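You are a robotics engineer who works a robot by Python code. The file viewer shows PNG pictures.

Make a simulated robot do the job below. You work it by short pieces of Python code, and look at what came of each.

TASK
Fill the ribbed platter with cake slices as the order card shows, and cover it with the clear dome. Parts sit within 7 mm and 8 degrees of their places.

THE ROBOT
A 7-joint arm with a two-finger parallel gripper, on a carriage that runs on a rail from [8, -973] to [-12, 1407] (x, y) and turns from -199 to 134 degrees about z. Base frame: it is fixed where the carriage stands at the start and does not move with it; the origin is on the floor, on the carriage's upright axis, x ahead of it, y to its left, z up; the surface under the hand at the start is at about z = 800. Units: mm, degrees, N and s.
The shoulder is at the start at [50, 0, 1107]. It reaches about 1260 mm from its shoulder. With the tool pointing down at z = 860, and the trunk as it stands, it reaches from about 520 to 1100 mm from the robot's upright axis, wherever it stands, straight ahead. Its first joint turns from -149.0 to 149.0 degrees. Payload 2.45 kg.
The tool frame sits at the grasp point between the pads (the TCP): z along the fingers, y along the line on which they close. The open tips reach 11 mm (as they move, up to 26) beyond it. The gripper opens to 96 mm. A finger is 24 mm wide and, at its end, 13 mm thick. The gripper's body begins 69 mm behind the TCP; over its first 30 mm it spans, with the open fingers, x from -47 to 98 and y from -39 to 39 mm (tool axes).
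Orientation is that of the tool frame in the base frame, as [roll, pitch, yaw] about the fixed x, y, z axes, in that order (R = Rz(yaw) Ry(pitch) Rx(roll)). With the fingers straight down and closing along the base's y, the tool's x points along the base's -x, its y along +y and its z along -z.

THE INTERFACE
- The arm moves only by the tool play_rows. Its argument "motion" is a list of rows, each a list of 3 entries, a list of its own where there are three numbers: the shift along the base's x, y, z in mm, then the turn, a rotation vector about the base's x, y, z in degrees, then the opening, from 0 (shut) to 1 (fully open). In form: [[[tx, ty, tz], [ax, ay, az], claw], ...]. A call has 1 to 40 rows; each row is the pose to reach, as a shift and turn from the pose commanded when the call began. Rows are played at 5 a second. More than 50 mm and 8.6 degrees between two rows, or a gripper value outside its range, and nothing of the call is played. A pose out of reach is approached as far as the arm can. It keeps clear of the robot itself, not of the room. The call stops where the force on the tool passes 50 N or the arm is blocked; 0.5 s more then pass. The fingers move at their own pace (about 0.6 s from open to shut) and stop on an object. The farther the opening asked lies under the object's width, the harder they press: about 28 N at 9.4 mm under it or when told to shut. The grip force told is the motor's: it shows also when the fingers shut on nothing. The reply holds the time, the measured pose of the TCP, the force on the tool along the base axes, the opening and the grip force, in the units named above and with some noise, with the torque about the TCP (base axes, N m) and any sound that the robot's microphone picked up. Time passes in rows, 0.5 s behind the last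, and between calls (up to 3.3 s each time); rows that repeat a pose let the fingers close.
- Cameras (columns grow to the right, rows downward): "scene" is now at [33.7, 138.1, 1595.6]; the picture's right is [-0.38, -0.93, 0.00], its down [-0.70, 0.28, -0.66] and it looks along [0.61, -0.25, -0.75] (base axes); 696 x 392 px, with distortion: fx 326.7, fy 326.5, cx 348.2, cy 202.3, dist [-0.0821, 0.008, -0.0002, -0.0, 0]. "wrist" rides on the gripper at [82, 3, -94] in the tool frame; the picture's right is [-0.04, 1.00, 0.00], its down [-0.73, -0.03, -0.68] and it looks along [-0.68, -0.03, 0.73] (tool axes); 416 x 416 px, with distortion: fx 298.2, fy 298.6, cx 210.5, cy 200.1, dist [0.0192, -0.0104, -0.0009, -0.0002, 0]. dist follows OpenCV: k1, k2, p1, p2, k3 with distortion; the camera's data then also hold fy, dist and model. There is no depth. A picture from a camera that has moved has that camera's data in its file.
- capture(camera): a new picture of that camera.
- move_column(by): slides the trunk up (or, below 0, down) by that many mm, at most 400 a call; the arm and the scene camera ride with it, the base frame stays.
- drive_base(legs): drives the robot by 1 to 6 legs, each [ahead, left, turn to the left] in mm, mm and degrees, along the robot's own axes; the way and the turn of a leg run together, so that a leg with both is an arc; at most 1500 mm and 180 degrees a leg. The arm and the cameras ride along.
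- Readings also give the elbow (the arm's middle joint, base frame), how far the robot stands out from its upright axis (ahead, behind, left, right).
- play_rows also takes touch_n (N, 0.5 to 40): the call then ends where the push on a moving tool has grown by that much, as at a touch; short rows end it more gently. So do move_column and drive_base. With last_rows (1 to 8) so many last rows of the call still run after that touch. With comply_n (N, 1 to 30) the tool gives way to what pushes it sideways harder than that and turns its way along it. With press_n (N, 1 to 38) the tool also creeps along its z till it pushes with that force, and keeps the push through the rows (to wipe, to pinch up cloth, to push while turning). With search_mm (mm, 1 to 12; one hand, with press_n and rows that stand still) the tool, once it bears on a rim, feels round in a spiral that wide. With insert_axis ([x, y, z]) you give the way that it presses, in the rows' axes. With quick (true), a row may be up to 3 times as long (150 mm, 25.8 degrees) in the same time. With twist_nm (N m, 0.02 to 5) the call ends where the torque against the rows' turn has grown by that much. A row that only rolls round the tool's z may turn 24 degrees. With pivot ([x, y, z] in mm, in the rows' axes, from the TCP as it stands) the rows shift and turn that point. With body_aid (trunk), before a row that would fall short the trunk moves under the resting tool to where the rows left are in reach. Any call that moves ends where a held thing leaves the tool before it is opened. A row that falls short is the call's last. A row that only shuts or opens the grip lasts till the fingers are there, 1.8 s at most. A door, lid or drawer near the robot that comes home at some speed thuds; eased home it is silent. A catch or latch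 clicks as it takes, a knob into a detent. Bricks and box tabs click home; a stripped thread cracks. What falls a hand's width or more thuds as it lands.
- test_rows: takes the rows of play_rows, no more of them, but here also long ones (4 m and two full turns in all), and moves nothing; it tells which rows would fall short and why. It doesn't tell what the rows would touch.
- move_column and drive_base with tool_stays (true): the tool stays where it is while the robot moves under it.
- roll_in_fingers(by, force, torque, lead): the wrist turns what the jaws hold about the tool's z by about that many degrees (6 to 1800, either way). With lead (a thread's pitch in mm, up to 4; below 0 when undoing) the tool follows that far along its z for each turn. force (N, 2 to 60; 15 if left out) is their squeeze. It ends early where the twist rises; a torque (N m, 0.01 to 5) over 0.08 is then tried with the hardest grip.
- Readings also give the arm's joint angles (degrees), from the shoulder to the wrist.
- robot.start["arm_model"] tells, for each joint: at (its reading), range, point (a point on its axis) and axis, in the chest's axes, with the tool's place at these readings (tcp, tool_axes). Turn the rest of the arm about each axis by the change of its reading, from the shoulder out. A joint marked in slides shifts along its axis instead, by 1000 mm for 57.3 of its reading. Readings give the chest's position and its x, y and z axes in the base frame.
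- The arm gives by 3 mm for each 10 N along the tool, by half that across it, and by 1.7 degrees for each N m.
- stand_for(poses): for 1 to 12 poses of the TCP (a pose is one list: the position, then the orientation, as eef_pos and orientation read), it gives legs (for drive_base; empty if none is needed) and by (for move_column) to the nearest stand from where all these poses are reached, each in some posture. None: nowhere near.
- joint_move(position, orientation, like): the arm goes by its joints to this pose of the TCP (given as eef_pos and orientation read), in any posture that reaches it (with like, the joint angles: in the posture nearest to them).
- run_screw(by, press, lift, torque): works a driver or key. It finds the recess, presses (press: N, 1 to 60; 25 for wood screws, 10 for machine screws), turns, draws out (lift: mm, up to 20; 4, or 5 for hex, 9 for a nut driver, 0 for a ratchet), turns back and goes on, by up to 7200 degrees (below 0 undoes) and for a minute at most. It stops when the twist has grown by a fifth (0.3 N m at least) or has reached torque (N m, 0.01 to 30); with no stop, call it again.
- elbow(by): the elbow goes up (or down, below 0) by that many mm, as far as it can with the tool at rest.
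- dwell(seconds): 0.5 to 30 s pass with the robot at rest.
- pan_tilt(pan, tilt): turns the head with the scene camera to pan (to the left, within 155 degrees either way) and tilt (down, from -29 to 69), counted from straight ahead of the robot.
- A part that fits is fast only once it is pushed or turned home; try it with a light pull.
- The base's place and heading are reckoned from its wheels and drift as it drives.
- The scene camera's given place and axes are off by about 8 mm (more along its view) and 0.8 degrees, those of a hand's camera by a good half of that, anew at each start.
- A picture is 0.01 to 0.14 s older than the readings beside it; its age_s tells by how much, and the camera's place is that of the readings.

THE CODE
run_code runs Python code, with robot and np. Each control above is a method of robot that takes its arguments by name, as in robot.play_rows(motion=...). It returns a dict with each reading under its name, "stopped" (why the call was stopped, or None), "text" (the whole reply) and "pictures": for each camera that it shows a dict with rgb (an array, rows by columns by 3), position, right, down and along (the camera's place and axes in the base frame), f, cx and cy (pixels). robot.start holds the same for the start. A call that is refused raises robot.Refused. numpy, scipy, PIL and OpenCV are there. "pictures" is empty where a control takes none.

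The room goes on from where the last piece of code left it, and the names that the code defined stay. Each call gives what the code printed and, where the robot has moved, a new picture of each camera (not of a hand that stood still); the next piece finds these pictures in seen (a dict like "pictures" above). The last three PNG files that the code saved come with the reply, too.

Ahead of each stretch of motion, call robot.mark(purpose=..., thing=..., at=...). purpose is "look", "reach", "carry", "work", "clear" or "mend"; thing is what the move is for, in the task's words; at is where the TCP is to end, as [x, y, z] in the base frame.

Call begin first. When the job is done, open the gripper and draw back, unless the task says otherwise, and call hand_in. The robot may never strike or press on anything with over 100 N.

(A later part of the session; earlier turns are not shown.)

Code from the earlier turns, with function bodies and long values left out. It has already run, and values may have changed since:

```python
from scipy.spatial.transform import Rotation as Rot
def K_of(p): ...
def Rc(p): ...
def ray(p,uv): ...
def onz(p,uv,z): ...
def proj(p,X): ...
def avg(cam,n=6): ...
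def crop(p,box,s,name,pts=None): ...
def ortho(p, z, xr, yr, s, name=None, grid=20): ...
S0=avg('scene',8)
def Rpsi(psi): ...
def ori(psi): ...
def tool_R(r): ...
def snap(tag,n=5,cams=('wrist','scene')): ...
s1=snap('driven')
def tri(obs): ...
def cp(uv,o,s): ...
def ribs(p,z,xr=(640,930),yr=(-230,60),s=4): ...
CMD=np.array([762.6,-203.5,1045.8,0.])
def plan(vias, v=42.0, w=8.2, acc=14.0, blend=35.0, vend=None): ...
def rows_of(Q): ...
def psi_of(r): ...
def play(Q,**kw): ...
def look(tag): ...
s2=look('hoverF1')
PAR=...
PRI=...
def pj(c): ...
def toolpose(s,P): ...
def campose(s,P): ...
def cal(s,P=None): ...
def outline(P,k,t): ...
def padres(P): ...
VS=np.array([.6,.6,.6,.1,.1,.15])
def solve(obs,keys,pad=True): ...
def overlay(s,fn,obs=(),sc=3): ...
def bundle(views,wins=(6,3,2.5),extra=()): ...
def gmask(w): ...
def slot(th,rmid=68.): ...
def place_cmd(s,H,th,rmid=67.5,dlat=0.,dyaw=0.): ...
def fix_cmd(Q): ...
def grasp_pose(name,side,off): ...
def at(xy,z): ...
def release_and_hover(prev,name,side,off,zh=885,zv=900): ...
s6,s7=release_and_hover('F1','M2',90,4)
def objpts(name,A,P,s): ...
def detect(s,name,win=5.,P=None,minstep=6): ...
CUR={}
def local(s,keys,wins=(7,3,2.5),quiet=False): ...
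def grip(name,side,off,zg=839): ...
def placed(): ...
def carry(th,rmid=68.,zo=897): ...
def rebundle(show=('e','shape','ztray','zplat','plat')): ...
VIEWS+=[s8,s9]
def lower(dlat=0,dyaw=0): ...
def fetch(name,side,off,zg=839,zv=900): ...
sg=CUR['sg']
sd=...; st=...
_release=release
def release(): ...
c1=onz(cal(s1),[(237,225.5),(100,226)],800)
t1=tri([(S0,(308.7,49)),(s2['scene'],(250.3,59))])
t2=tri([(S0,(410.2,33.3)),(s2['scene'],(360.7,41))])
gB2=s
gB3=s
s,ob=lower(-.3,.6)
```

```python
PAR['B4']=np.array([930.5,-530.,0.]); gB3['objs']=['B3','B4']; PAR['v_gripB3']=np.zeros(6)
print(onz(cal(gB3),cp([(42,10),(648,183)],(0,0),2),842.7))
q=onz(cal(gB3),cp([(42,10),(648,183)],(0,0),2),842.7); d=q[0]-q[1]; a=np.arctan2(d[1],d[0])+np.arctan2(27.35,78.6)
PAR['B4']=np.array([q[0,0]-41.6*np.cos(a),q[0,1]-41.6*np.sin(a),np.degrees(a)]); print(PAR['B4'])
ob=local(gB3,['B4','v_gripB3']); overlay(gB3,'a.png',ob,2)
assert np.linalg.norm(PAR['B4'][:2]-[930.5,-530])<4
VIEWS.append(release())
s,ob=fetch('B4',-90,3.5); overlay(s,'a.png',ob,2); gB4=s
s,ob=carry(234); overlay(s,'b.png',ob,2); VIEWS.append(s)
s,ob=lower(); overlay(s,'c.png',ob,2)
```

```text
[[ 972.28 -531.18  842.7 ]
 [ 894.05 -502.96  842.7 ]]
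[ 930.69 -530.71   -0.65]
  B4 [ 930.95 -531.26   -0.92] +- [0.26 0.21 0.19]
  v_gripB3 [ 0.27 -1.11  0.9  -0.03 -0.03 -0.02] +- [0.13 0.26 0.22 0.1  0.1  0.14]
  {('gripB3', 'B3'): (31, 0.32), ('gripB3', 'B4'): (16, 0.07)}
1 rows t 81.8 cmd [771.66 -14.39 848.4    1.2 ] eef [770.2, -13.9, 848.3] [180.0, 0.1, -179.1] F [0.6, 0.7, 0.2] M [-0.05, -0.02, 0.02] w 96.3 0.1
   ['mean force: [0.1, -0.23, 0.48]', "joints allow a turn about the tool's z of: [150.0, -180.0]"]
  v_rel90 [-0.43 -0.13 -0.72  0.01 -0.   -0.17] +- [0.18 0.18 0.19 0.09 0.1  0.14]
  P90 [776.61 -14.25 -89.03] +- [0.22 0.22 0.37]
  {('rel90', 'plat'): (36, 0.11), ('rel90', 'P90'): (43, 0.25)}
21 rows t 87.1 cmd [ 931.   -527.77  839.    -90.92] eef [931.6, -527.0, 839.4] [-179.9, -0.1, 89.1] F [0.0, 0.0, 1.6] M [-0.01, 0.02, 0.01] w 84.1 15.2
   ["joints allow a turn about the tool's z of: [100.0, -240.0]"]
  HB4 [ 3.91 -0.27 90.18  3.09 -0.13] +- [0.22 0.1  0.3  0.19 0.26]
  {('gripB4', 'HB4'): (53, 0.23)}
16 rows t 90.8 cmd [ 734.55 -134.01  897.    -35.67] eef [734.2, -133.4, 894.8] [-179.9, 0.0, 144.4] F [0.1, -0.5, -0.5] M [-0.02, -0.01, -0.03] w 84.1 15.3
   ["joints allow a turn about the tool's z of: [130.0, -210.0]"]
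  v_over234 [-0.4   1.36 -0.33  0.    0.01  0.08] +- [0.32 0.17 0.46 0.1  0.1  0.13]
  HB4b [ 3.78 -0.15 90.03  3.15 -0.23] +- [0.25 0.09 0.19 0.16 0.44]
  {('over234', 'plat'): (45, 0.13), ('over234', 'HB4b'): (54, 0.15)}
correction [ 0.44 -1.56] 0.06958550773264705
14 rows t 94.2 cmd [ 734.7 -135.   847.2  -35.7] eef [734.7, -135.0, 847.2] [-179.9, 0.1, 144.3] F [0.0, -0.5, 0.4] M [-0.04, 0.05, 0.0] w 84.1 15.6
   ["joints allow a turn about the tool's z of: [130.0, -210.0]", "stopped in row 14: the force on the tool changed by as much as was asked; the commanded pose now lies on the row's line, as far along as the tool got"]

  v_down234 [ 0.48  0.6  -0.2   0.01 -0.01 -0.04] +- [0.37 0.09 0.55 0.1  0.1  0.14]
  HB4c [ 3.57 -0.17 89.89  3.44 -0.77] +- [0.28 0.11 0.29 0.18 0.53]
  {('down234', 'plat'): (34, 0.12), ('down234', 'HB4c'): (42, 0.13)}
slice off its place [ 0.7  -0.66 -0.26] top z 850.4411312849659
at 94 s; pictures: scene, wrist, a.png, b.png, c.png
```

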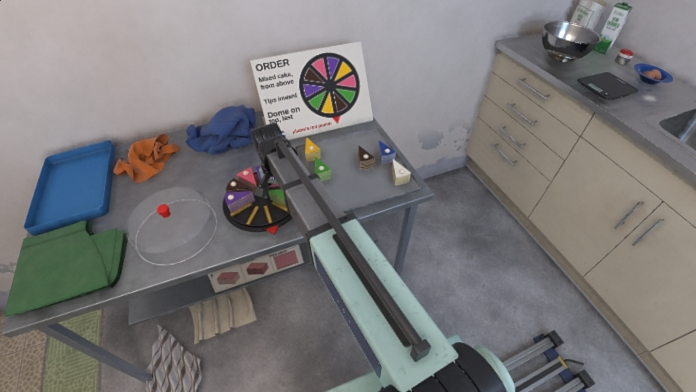

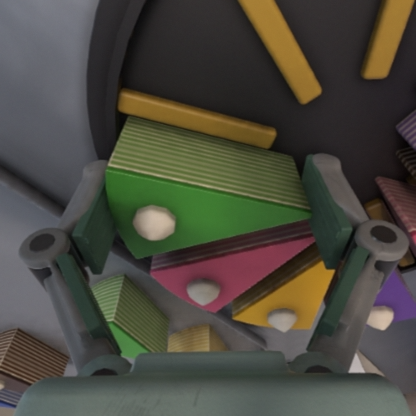

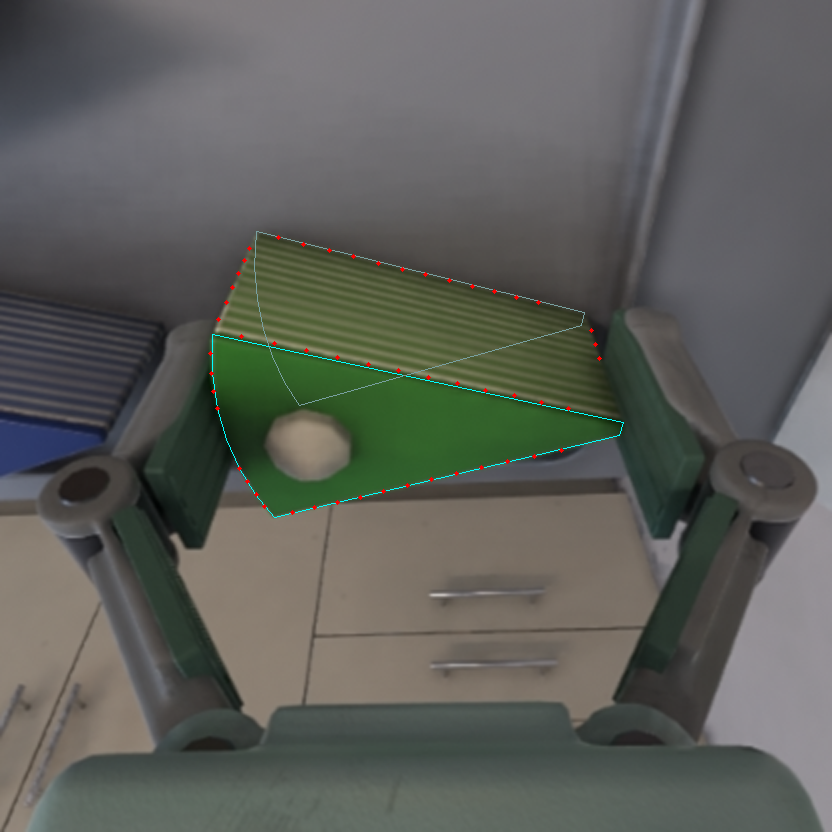

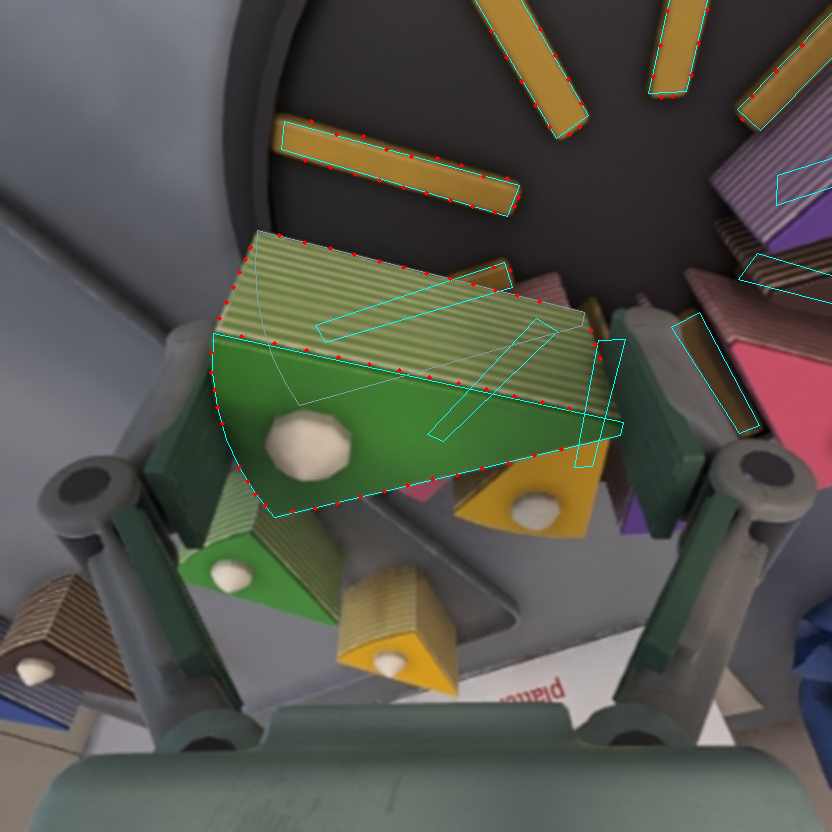

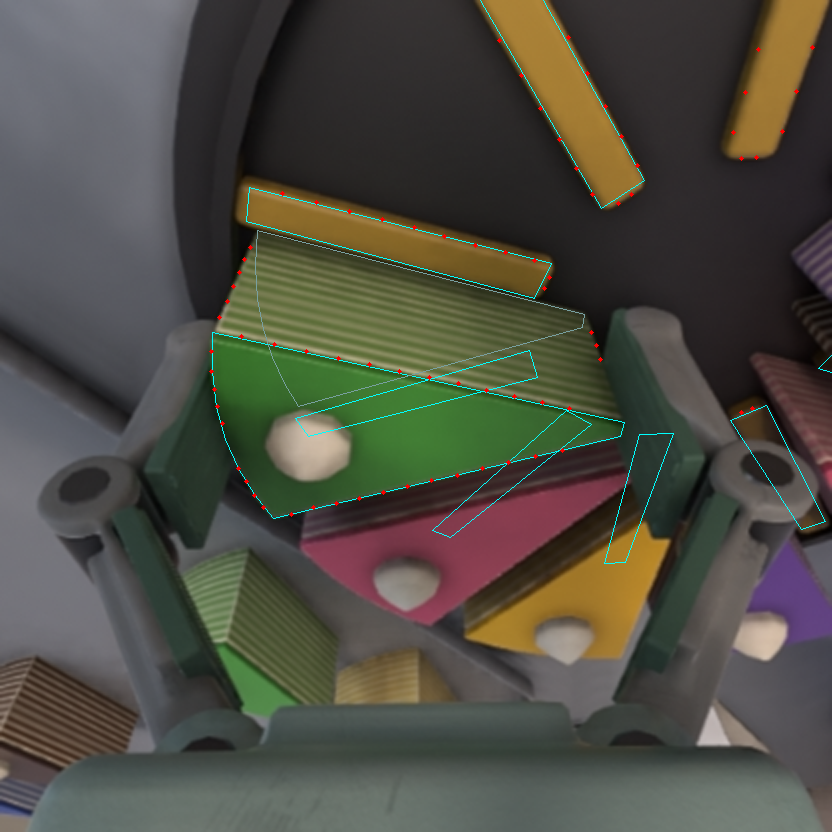

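```python
def place_cmd(s,H,th,rmid=68.,dlat=0.,dyaw=0.):
    q=slot(th,rmid); t=np.radians(th); q[:2]+=dlat*np.array([-np.sin(t),np.cos(t)]); q[2]+=dyaw
    v=.6*PAR.get('v_'+s['tag'],np.zeros(6)) if s else np.zeros(6)
    psi=(q[2]-H[2]+180)%360-180
    return q[:2]-Rot.from_euler('z',psi,degrees=True).apply([H[0],H[1],0])[:2]-v[:2],psi-v[5]
VIEWS.append(release())
s,ob=fetch('M3',-90,3.5); overlay(s,'a.png',ob,2)
s,ob=carry(198); overlay(s,'b.png',ob,2); VIEWS.append(s)
s,ob=lower(); overlay(s,'c.png',ob,2)
```

```text
1 rows t 94.8 cmd [ 734.98 -135.57  847.2   -35.6 ] eef [734.7, -135.1, 847.2] [-179.9, 0.0, 144.3] F [-1.0, 0.2, 0.2] M [-0.01, -0.01, 0.04] w 96.3 0.1
   ['mean force: [0.04, -0.22, 0.36]', "joints allow a turn about the tool's z of: [130.0, -210.0]"]
  v_rel234 [ 0.33  0.57  0.07  0.01 -0.   -0.02] +- [0.22 0.09 0.17 0.09 0.1  0.14]
  P234 [ 738.28 -137.32   54.34] +- [0.22 0.18 0.37]
  {('rel234', 'plat'): (32, 0.15), ('rel234', 'P234'): (41, 0.17)}
16 rows t 98.9 cmd [ 822.32 -445.35  839.    -89.97] eef [821.9, -445.7, 839.5] [179.8, 0.1, 90.1] F [0.1, 0.4, 0.7] M [-0.01, 0.03, 0.02] w 83.9 15.3
   ["joints allow a turn about the tool's z of: [90.0, -240.0]"]
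  HM3 [ 5.53 -0.24 89.89  2.46 -0.27] +- [0.25 0.11 0.34 0.21 0.27]
  {('gripM3', 'HM3'): (54, 0.27)}
14 rows t 102.2 cmd [711.02 -97.42 897.   -71.39] eef [710.3, -99.7, 895.6] [180.0, -0.1, 108.6] F [-0.3, 0.0, 0.0] M [-0.02, 0.02, 0.02] w 83.9 15.5
   ["joints allow a turn about the tool's z of: [90.0, -250.0]"]
  v_over198 [ 0.07 -0.04 -0.06 -0.   -0.   -0.04] +- [0.29 0.22 0.49 0.1  0.1  0.14]
  HM3b [ 4.96 -0.23 89.16  2.52 -0.09] +- [0.27 0.1  0.2  0.17 0.47]
  {('over198', 'plat'): (39, 0.1), ('over198', 'HM3b'): (56, 0.16)}
correction [ 0.07 -0.53] 0.7608812274662142
14 rows t 105.6 cmd [710.7 -97.9 846.9 -70.5] eef [710.7, -97.9, 846.9] [179.9, 0.0, 109.5] F [0.4, -0.2, -0.1] M [-0.01, -0.08, -0.02] w 83.9 15.1
   ["joints allow a turn about the tool's z of: [90.0, -250.0]", "stopped in row 14: the force on the tool changed by as much as was asked; the commanded pose now lies on the row's line, as far along as the tool got"]

  v_down198 [ 0.44  0.42  1.14  0.01 -0.01  0.04] +- [0.35 0.23 0.55 0.1  0.1  0.14]
  HM3c [ 4.91 -0.12 89.36  3.1  -0.32] +- [0.32 0.12 0.35 0.21 0.62]
  {('down198', 'plat'): (35, 0.13), ('down198', 'HM3c'): (44, 0.3)}
slice off its place [0.49 0.53 0.27] top z 851.1368159841473
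at 106 s; pictures: scene, wrist, a.png, b.png, c.png
```

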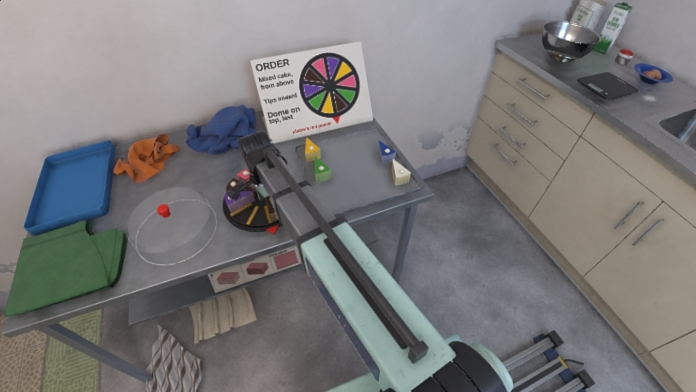

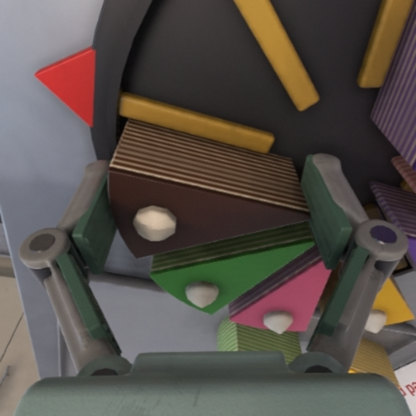

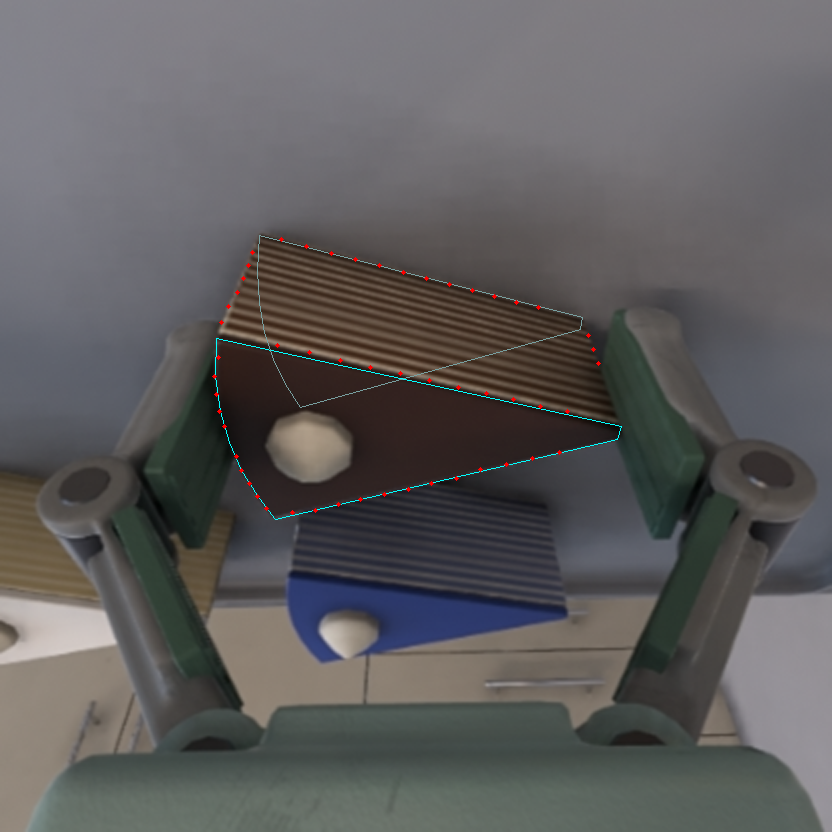

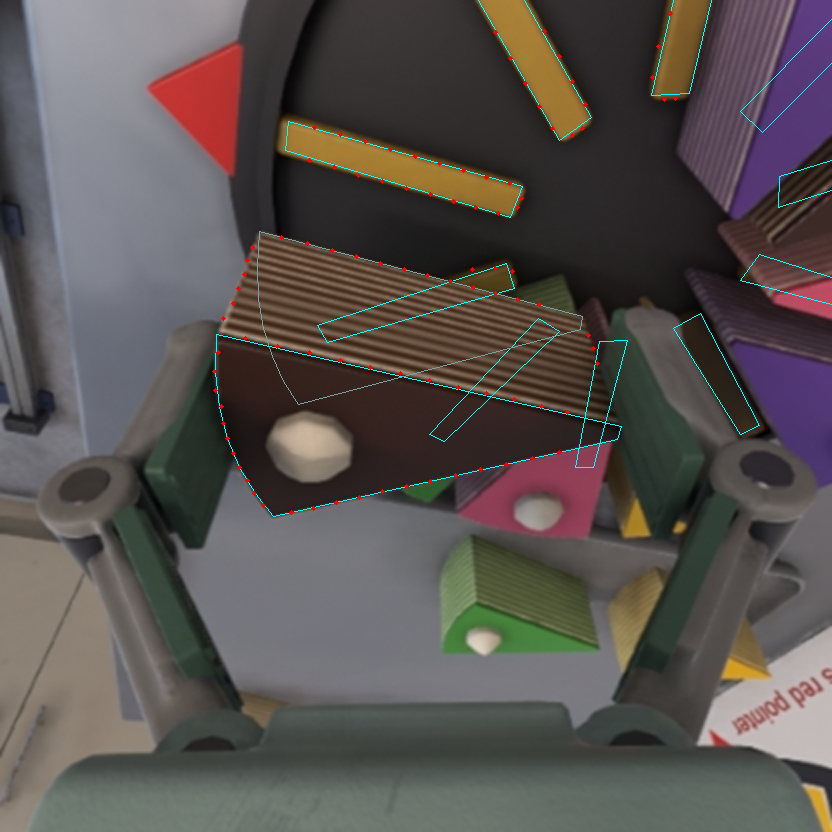

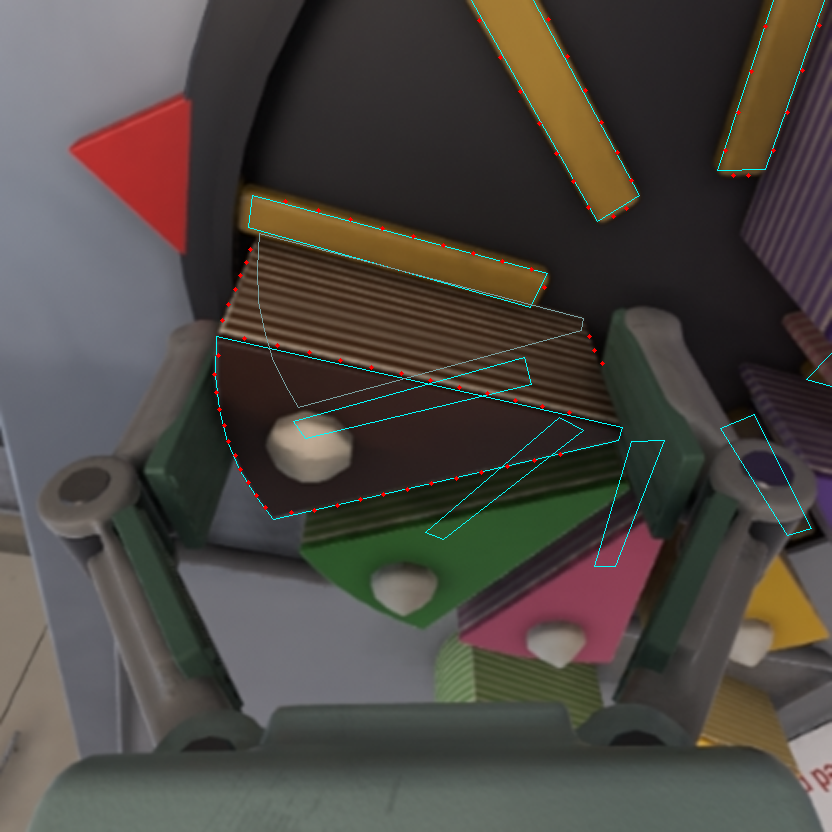

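```python
VIEWS.append(release())
s,ob=fetch('B1',-90,3); overlay(s,'a.png',ob,2); gB1=s
s,ob=carry(162,68.2); overlay(s,'b.png',ob,2); VIEWS.append(s)
s,ob=lower(.3,-.6); overlay(s,'c.png',ob,2)
```

```text
1 rows t 106.2 cmd [711.1  -97.95 846.9  -70.63] eef [710.7, -98.0, 846.8] [179.9, 0.0, 109.5] F [0.0, 1.0, 0.4] M [0.03, -0.01, -0.01] w 95.9 0.0
   ['mean force: [-0.1, 0.48, -0.12]', "joints allow a turn about the tool's z of: [90.0, -250.0]"]
  v_rel198 [ 0.64  0.29  0.82  0.02 -0.01  0.05] +- [0.22 0.12 0.19 0.09 0.1  0.14]
  P198 [ 713.23 -102.57   18.8 ] +- [0.23 0.19 0.42]
  {('rel198', 'plat'): (35, 0.11), ('rel198', 'P198'): (39, 0.31)}
15 rows t 110.0 cmd [ 933.97 -288.41  839.    -91.75] eef [933.9, -288.7, 840.0] [-180.0, -0.1, 88.0] F [-0.7, 0.6, 1.5] M [0.0, -0.04, -0.02] w 83.8 14.6
   ["joints allow a turn about the tool's z of: [80.0, -260.0]"]
  HB1 [ 2.55 -0.31 90.25  2.53 -0.02] +- [0.21 0.1  0.28 0.18 0.26]
  {('gripB1', 'HB1'): (51, 0.15)}
13 rows t 113.0 cmd [ 713.08  -58.32  897.   -107.75] eef [712.7, -58.8, 897.0] [-179.9, 0.0, 72.1] F [-0.4, -0.5, -0.5] M [0.01, -0.01, -0.01] w 83.8 15.4
   ["joints allow a turn about the tool's z of: [50.0, -290.0]"]
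  v_over162 [ 0.75  0.07  0.28  0.   -0.01 -0.01] +- [0.21 0.32 0.53 0.1  0.1  0.17]
  HB1b [ 2.29 -0.13 90.1   2.75 -0.39] +- [0.27 0.1  0.2  0.19 0.47]
  {('over162', 'plat'): (31, 0.14), ('over162', 'HB1b'): (45, 0.19)}
correction [-0.78 -0.52] -0.434902487134309
14 rows t 116.5 cmd [ 711.7  -58.8  847.1 -108.4] eef [711.7, -58.8, 847.1] [-179.9, 0.0, 71.6] F [-0.8, -0.5, 0.6] M [-0.02, -0.02, -0.01] w 83.8 15.6
   ["joints allow a turn about the tool's z of: [50.0, -290.0]", "stopped in row 14: the force on the tool changed by as much as was asked; the commanded pose now lies on the row's line, as far along as the tool got"]

  v_down162 [-0.23 -0.08 -0.03 -0.   -0.   -0.08] +- [0.2  0.63 1.18 0.1  0.1  0.18]
  HB1c [ 2.18 -0.15 89.95  2.82 -0.38] +- [0.29 0.11 0.53 0.19 0.65]
  {('down162', 'plat'): (19, 0.07), ('down162', 'HB1c'): (30, 0.16)}
slice off its place [-0.77 -0.29 -0.81] top z 849.8914591331109
at 117 s; pictures: scene, wrist, a.png, b.png, c.png
```

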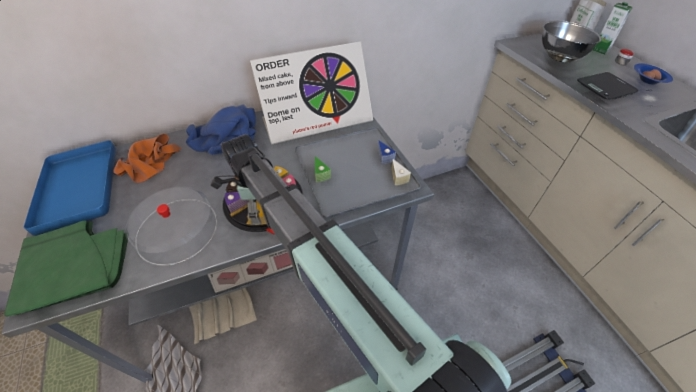

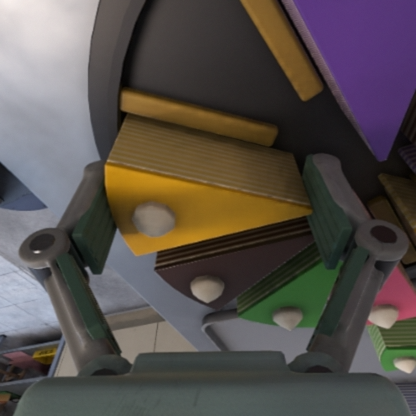

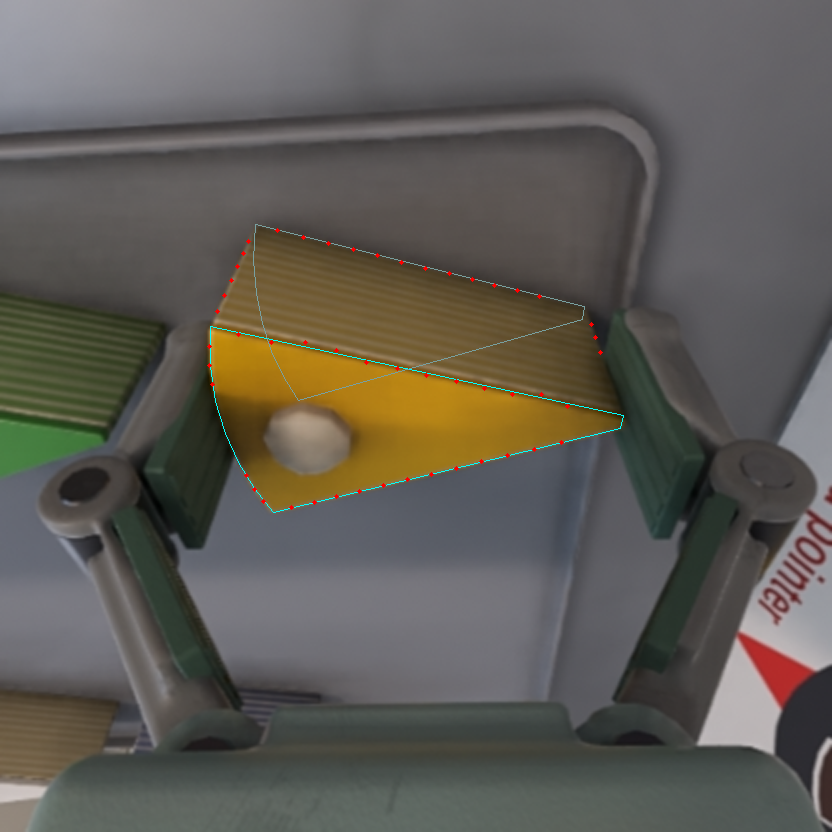

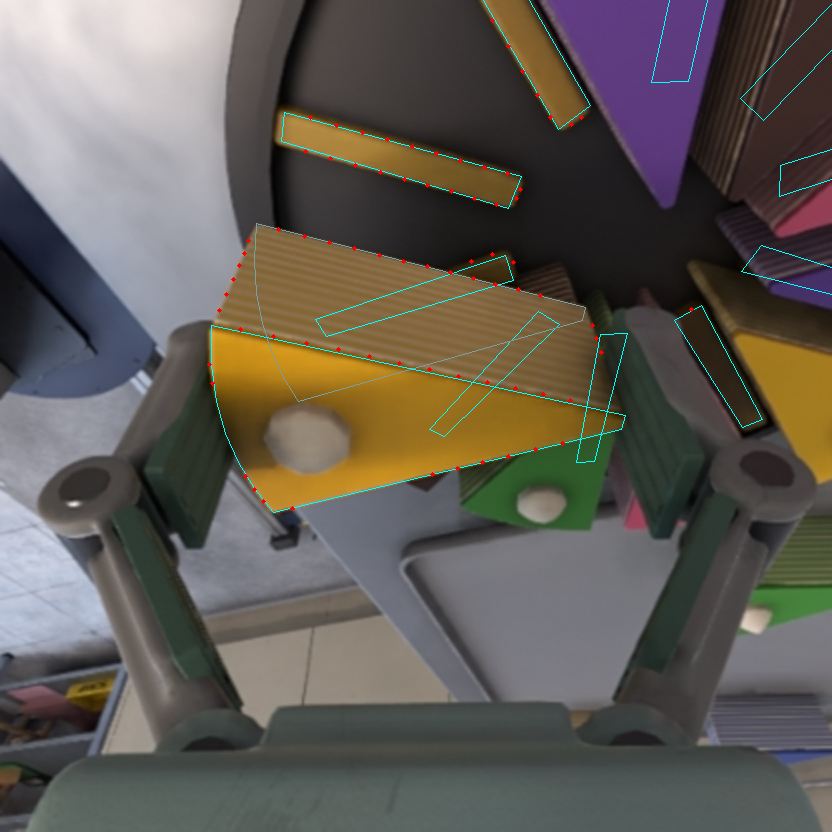

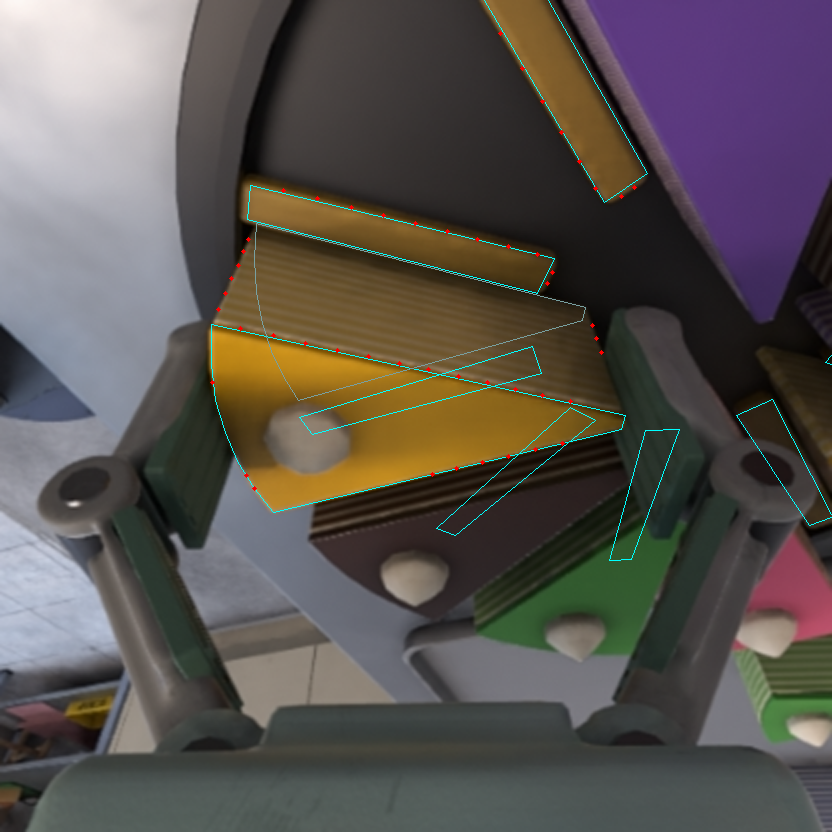

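```python
s=release(); VIEWS.append(s); s['objs']=['plat','P162','P90','P198']
ob=local(s,['v_rel162','P162'],wins=(4,2.5)); overlay(s,'a.png',ob,2)
def gap126():
    t=np.radians(126+PAR['plat'][2]); rr=np.array([np.cos(t),np.sin(t)]); tt=np.array([-np.sin(t),np.cos(t)]); out=[]
    for k in('P90','P162'):
        X=objpts(k,np.array([[0,0,1,0],[0,1,1,0.]]),PAR,None)[:,:2]-PAR['plat'][:2]; out.append(np.c_[X@rr,X@tt])
    return np.concatenate(out)
print(gap126())
xy,psi=grasp_pose('M1',-90,0)
robot.mark(purpose='reach',thing='green cake slice',at=at(xy,840))
Q=plan([[CMD[0],CMD[1],900,CMD[3],1],[*xy,900,psi,1],[*xy,866,psi,1]],blend=[(22,30),(25,25)],acc=9.)
play(Q); sh=look('hoverM1'); sh['objs']=['M1']; PRI['v_hoverM1']=(np.zeros(6),VS*[3,3,2,1,1,4])
ob=local(sh,['v_hoverM1']); overlay(sh,'b.png',ob,2)
```

```text
1 rows t 117.1 cmd [ 712.29  -58.84  847.1  -108.18] eef [711.7, -58.8, 847.1] [-180.0, 0.0, 71.6] F [-0.3, 0.1, 0.0] M [0.04, -0.01, 0.0] w 95.9 0.0
   ['mean force: [0.21, 0.1, 0.08]', "joints allow a turn about the tool's z of: [50.0, -290.0]"]
  v_rel162 [-0.36  0.35  0.78  0.   -0.01 -0.06] +- [0.15 0.21 0.17 0.1  0.1  0.18]
  P162 [711.17 -60.63 -18.29] +- [0.2  0.22 0.39]
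  {('rel162', 'plat'): (19, 0.09), ('rel162', 'P162'): (33, 0.11)}
  v_rel162 [-0.55  0.42  0.98  0.01 -0.05 -0.15] +- [0.09 0.16 0.12 0.09 0.09 0.1 ]
  P162 [711.09 -60.46 -18.95] +- [0.2  0.25 0.74]
  {('rel162', 'plat'): (19, 0.14), ('rel162', 'P162'): (32, 0.09), ('rel162', 'P90'): (11, 0.68), ('rel162', 'P198'): (34, 0.11)}
[[ 19.04 -16.89]
 [ 21.34 -13.67]
 [ 22.74  15.5 ]
 [ 20.49  18.76]]
13 rows t 120.2 cmd [ 823.84 -289.87  866.    -89.72] eef [822.8, -289.7, 865.5] [180.0, -0.2, 90.1] F [-0.5, -0.2, -0.4] M [-0.01, -0.01, -0.01] w 95.9 0.1
   ["joints allow a turn about the tool's z of: [80.0, -250.0]"]
  v_hoverM1 [-0.71  0.41  1.06  0.02  0.   -0.3 ] +- [0.12 0.2  0.23 0.1  0.1  0.26]
  {('hoverM1', 'M1'): (59, 0.13)}
at 120 s; pictures: scene, wrist, a.png, b.png
```

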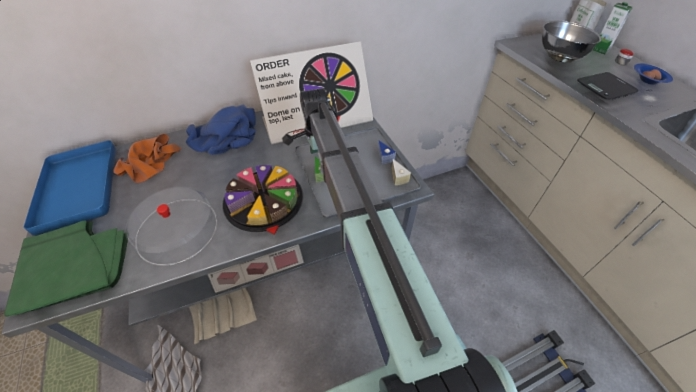

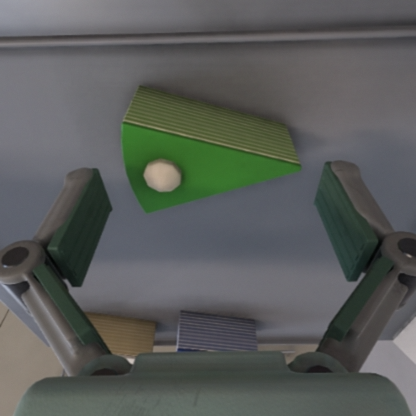

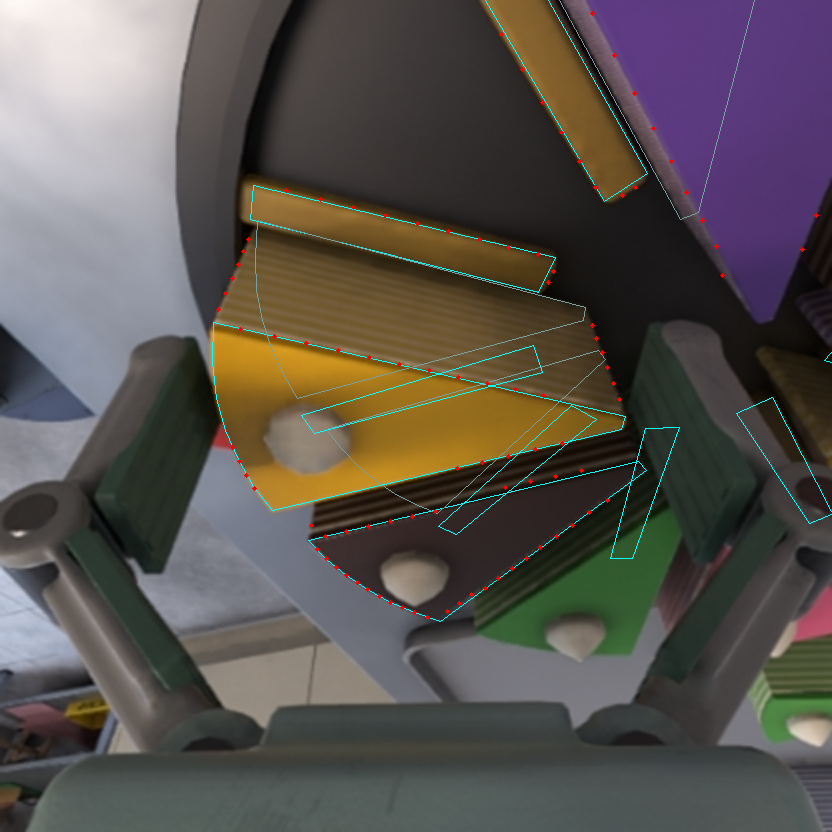

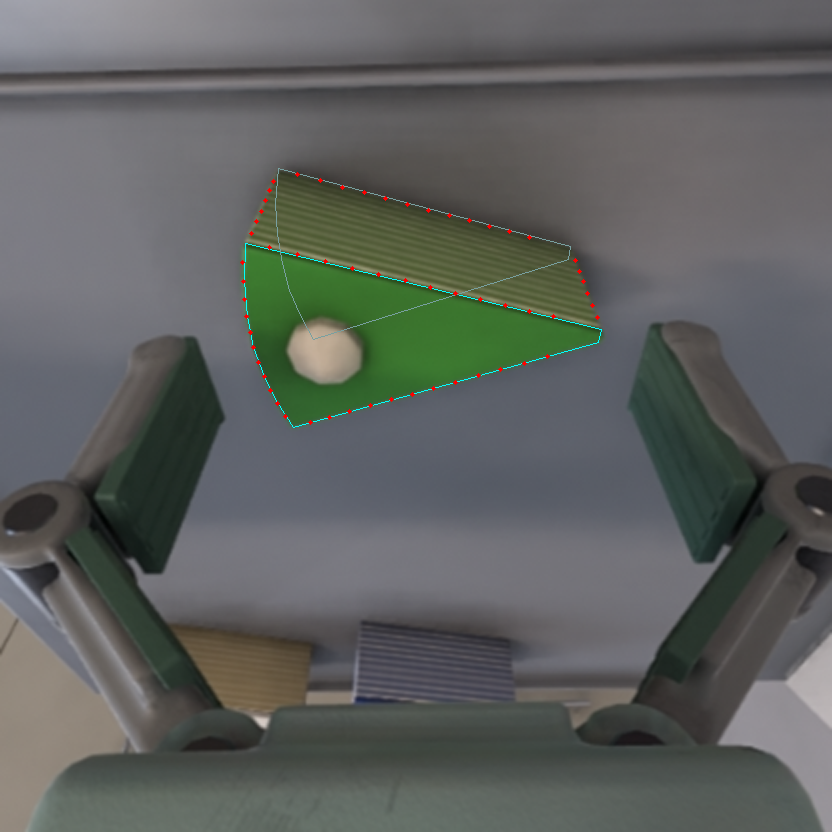

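```python
CMD[0]-=.5; CMD[3]-=.2
s,ob=grip('M1',-90,-1.0,zg=840); overlay(s,'a.png',ob,2)
s,ob=carry(126,68.,zo=893)
s['objs']=['plat','HM1b','P90']; ob=local(s,['v_over126','HM1b'],wins=(4,2.5)); s['objs']+=['P162','P198','P234','P270','P306','P342']
overlay(s,'b.png',ob,3)
```

```text
5 rows t 121.9 cmd [ 823.85 -290.87  840.    -89.72] eef [823.8, -291.3, 840.1] [-180.0, -0.1, 90.5] F [-0.8, 0.3, 1.5] M [0.0, 0.01, -0.02] w 83.8 15.3
   ["joints allow a turn about the tool's z of: [80.0, -250.0]"]
  HM1 [-1.15 -0.3  89.9   2.04 -0.16] +- [0.21 0.1  0.27 0.18 0.26]
  {('gripM1', 'HM1'): (53, 0.2)}
12 rows t 124.9 cmd [ 735.85  -27.42  894.   -143.39] eef [735.5, -27.7, 893.5] [-179.7, 0.0, 36.7] F [-0.7, -0.2, -0.3] M [-0.02, -0.01, 0.01] w 83.8 15.1
   ["joints allow a turn about the tool's z of: [10.0, -330.0]"]
  v_over126 [ 0.  0.  0. -0.  0. -0.] +- [0.9  0.9  0.6  0.1  0.1  0.22]
  HM1b [-1.09 -0.15 89.89  2.28  0.2 ] +- [0.27 0.1  0.26 0.2  0.47]
  {('over126', 'HM1b'): (44, 0.31)}
  v_over126 [-0.25  0.93 -0.24  0.01  0.01  0.11] +- [0.18 0.44 0.55 0.1  0.1  0.17]
  HM1b [-1.09 -0.15 89.89  2.28  0.2 ] +- [0.27 0.1  0.26 0.2  0.47]
  {('over126', 'HM1b'): (44, 0.31), ('over126', 'P90'): (19, 0.1)}
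at 125 s; pictures: scene, wrist, a.png, b.png
```

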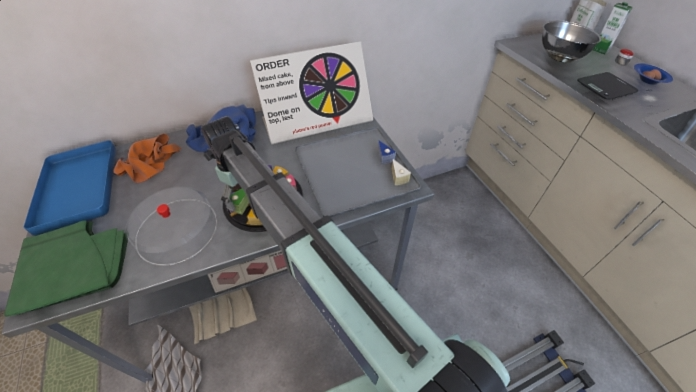

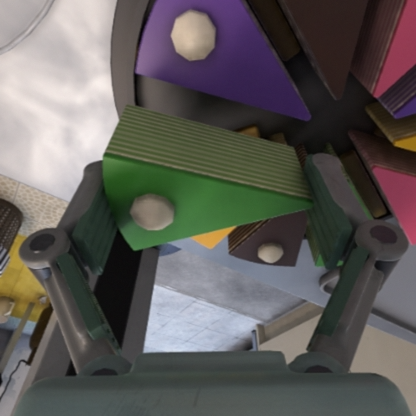

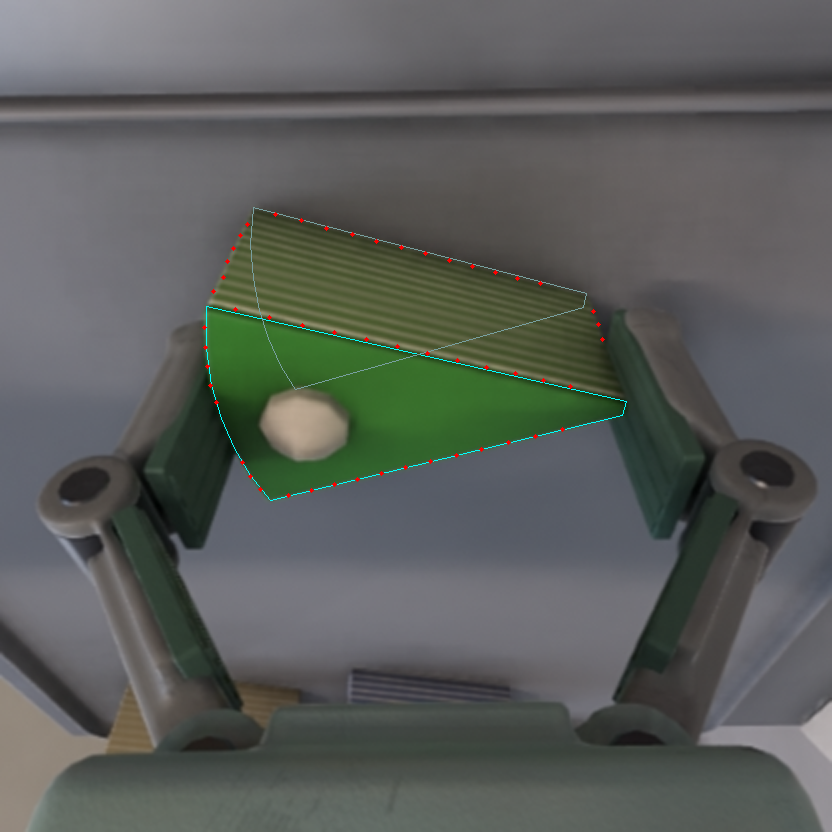

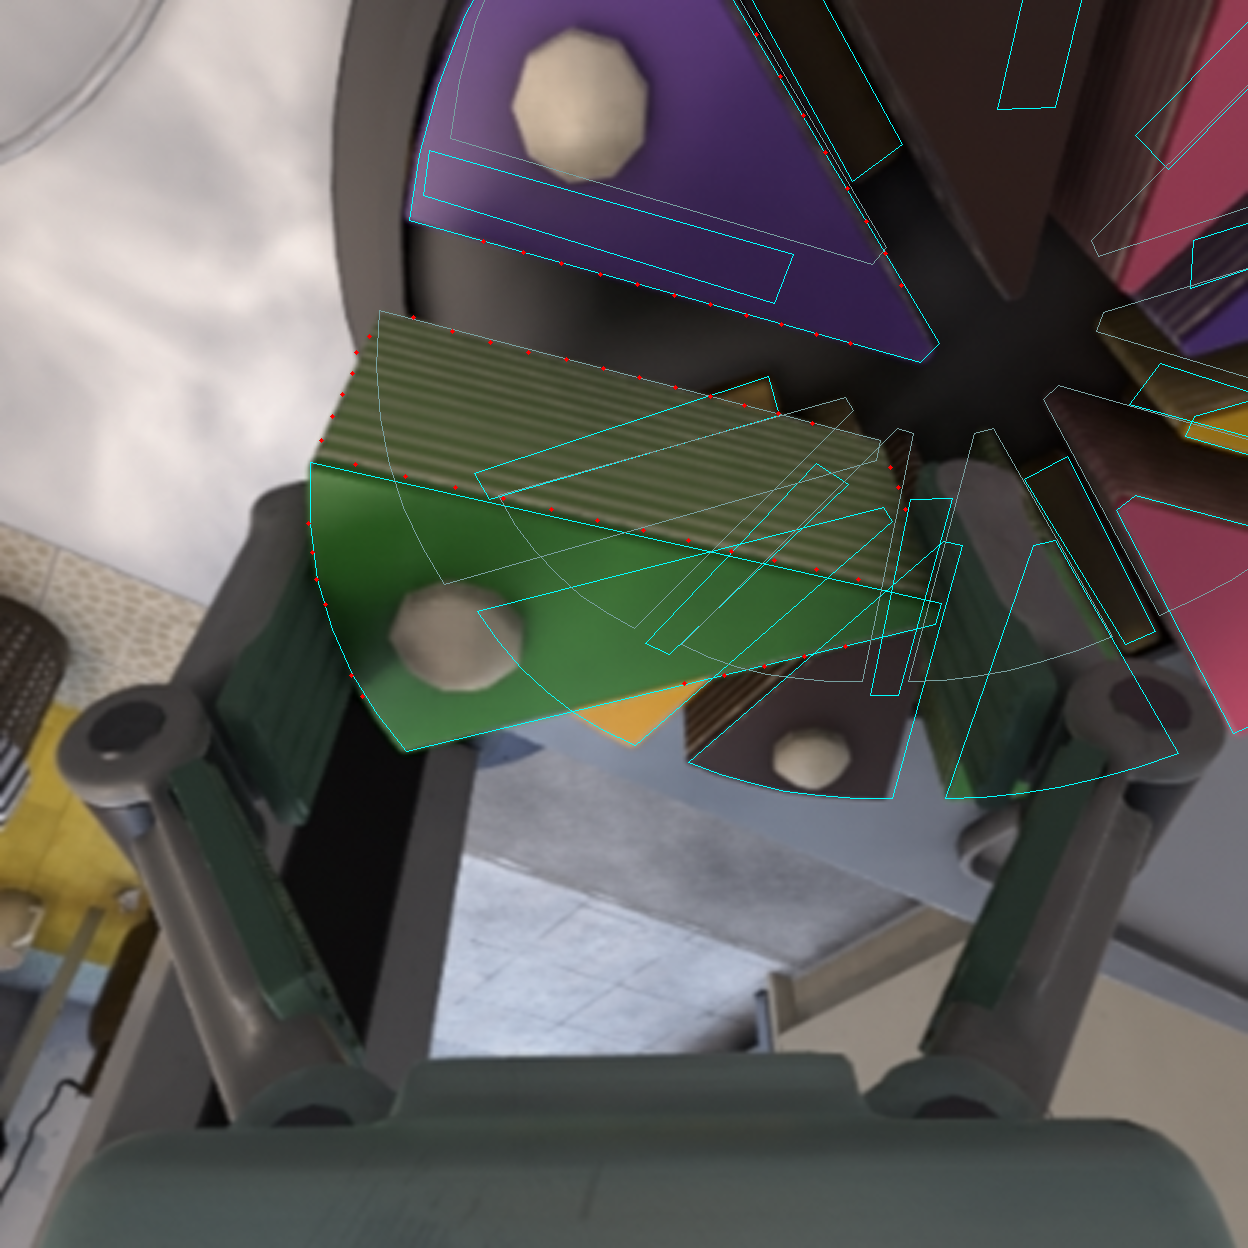

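```python
CUR['so']['objs']=['HM1b','P90']
s,ob=lower()
s['objs']=['HM1c','P90','P162','P198']; ob=local(s,['v_down126','HM1c'],wins=(6,3,2.5))
X=objpts('HM1c',np.array([[0,3,.5,0],[0,2,.5,0]]),PAR,s); d=X[0]-X[1]; q=np.r_[X.mean(0)[:2],np.degrees(np.arctan2(d[1],d[0]))]
CUR['q']=q; CUR['ztop']=X[:,2].mean(); print(q-slot(126,68),CUR['ztop'])
overlay(s,'a.png',ob,3)
crop(sh['scene'],(115,160,315,275),7,'b.png');
```

```text
correction [ 0.11 -0.4 ] -0.05806539974696534
14 rows t 128.5 cmd [ 737.3  -27.   848.8 -143.3] eef [737.3, -27.0, 848.8] [-179.9, 0.0, 36.7] F [0.3, -0.5, -0.9] M [-0.06, -0.04, -0.02] w 83.8 15.3
   ["joints allow a turn about the tool's z of: [10.0, -330.0]", "stopped in row 14: the force on the tool changed by as much as was asked; the commanded pose now lies on the row's line, as far along as the tool got"]

  v_down126 [ 0.  0.  0. -0.  0.  0.] +- [0.9  0.9  1.8  0.1  0.1  0.22]
  HM1c [-0.78 -0.32 89.92  2.33  0.59] +- [0.36 0.18 0.3  0.3  0.61]
  {('down126', 'HM1c'): (34, 0.11)}
slice off its place [-0.2  -0.61 -0.03] top z 851.1255882399306
  v_down126 [ 1.09 -0.37 -0.79  0.04 -0.04  0.06] +- [0.16 0.22 0.22 0.08 0.09 0.12]
  HM1c [-0.78 -0.32 89.92  2.32  0.59] +- [0.36 0.18 0.3  0.3  0.61]
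  {('down126', 'HM1c'): (34, 0.11), ('down126', 'P90'): (12, 0.19), ('down126', 'P162'): (29, 0.22), ('down126', 'P198'): (26, 0.1)}
[   0.89   -0.98 -359.97] 850.3345569383847
at 128 s; pictures: scene, wrist, a.png, b.png
```

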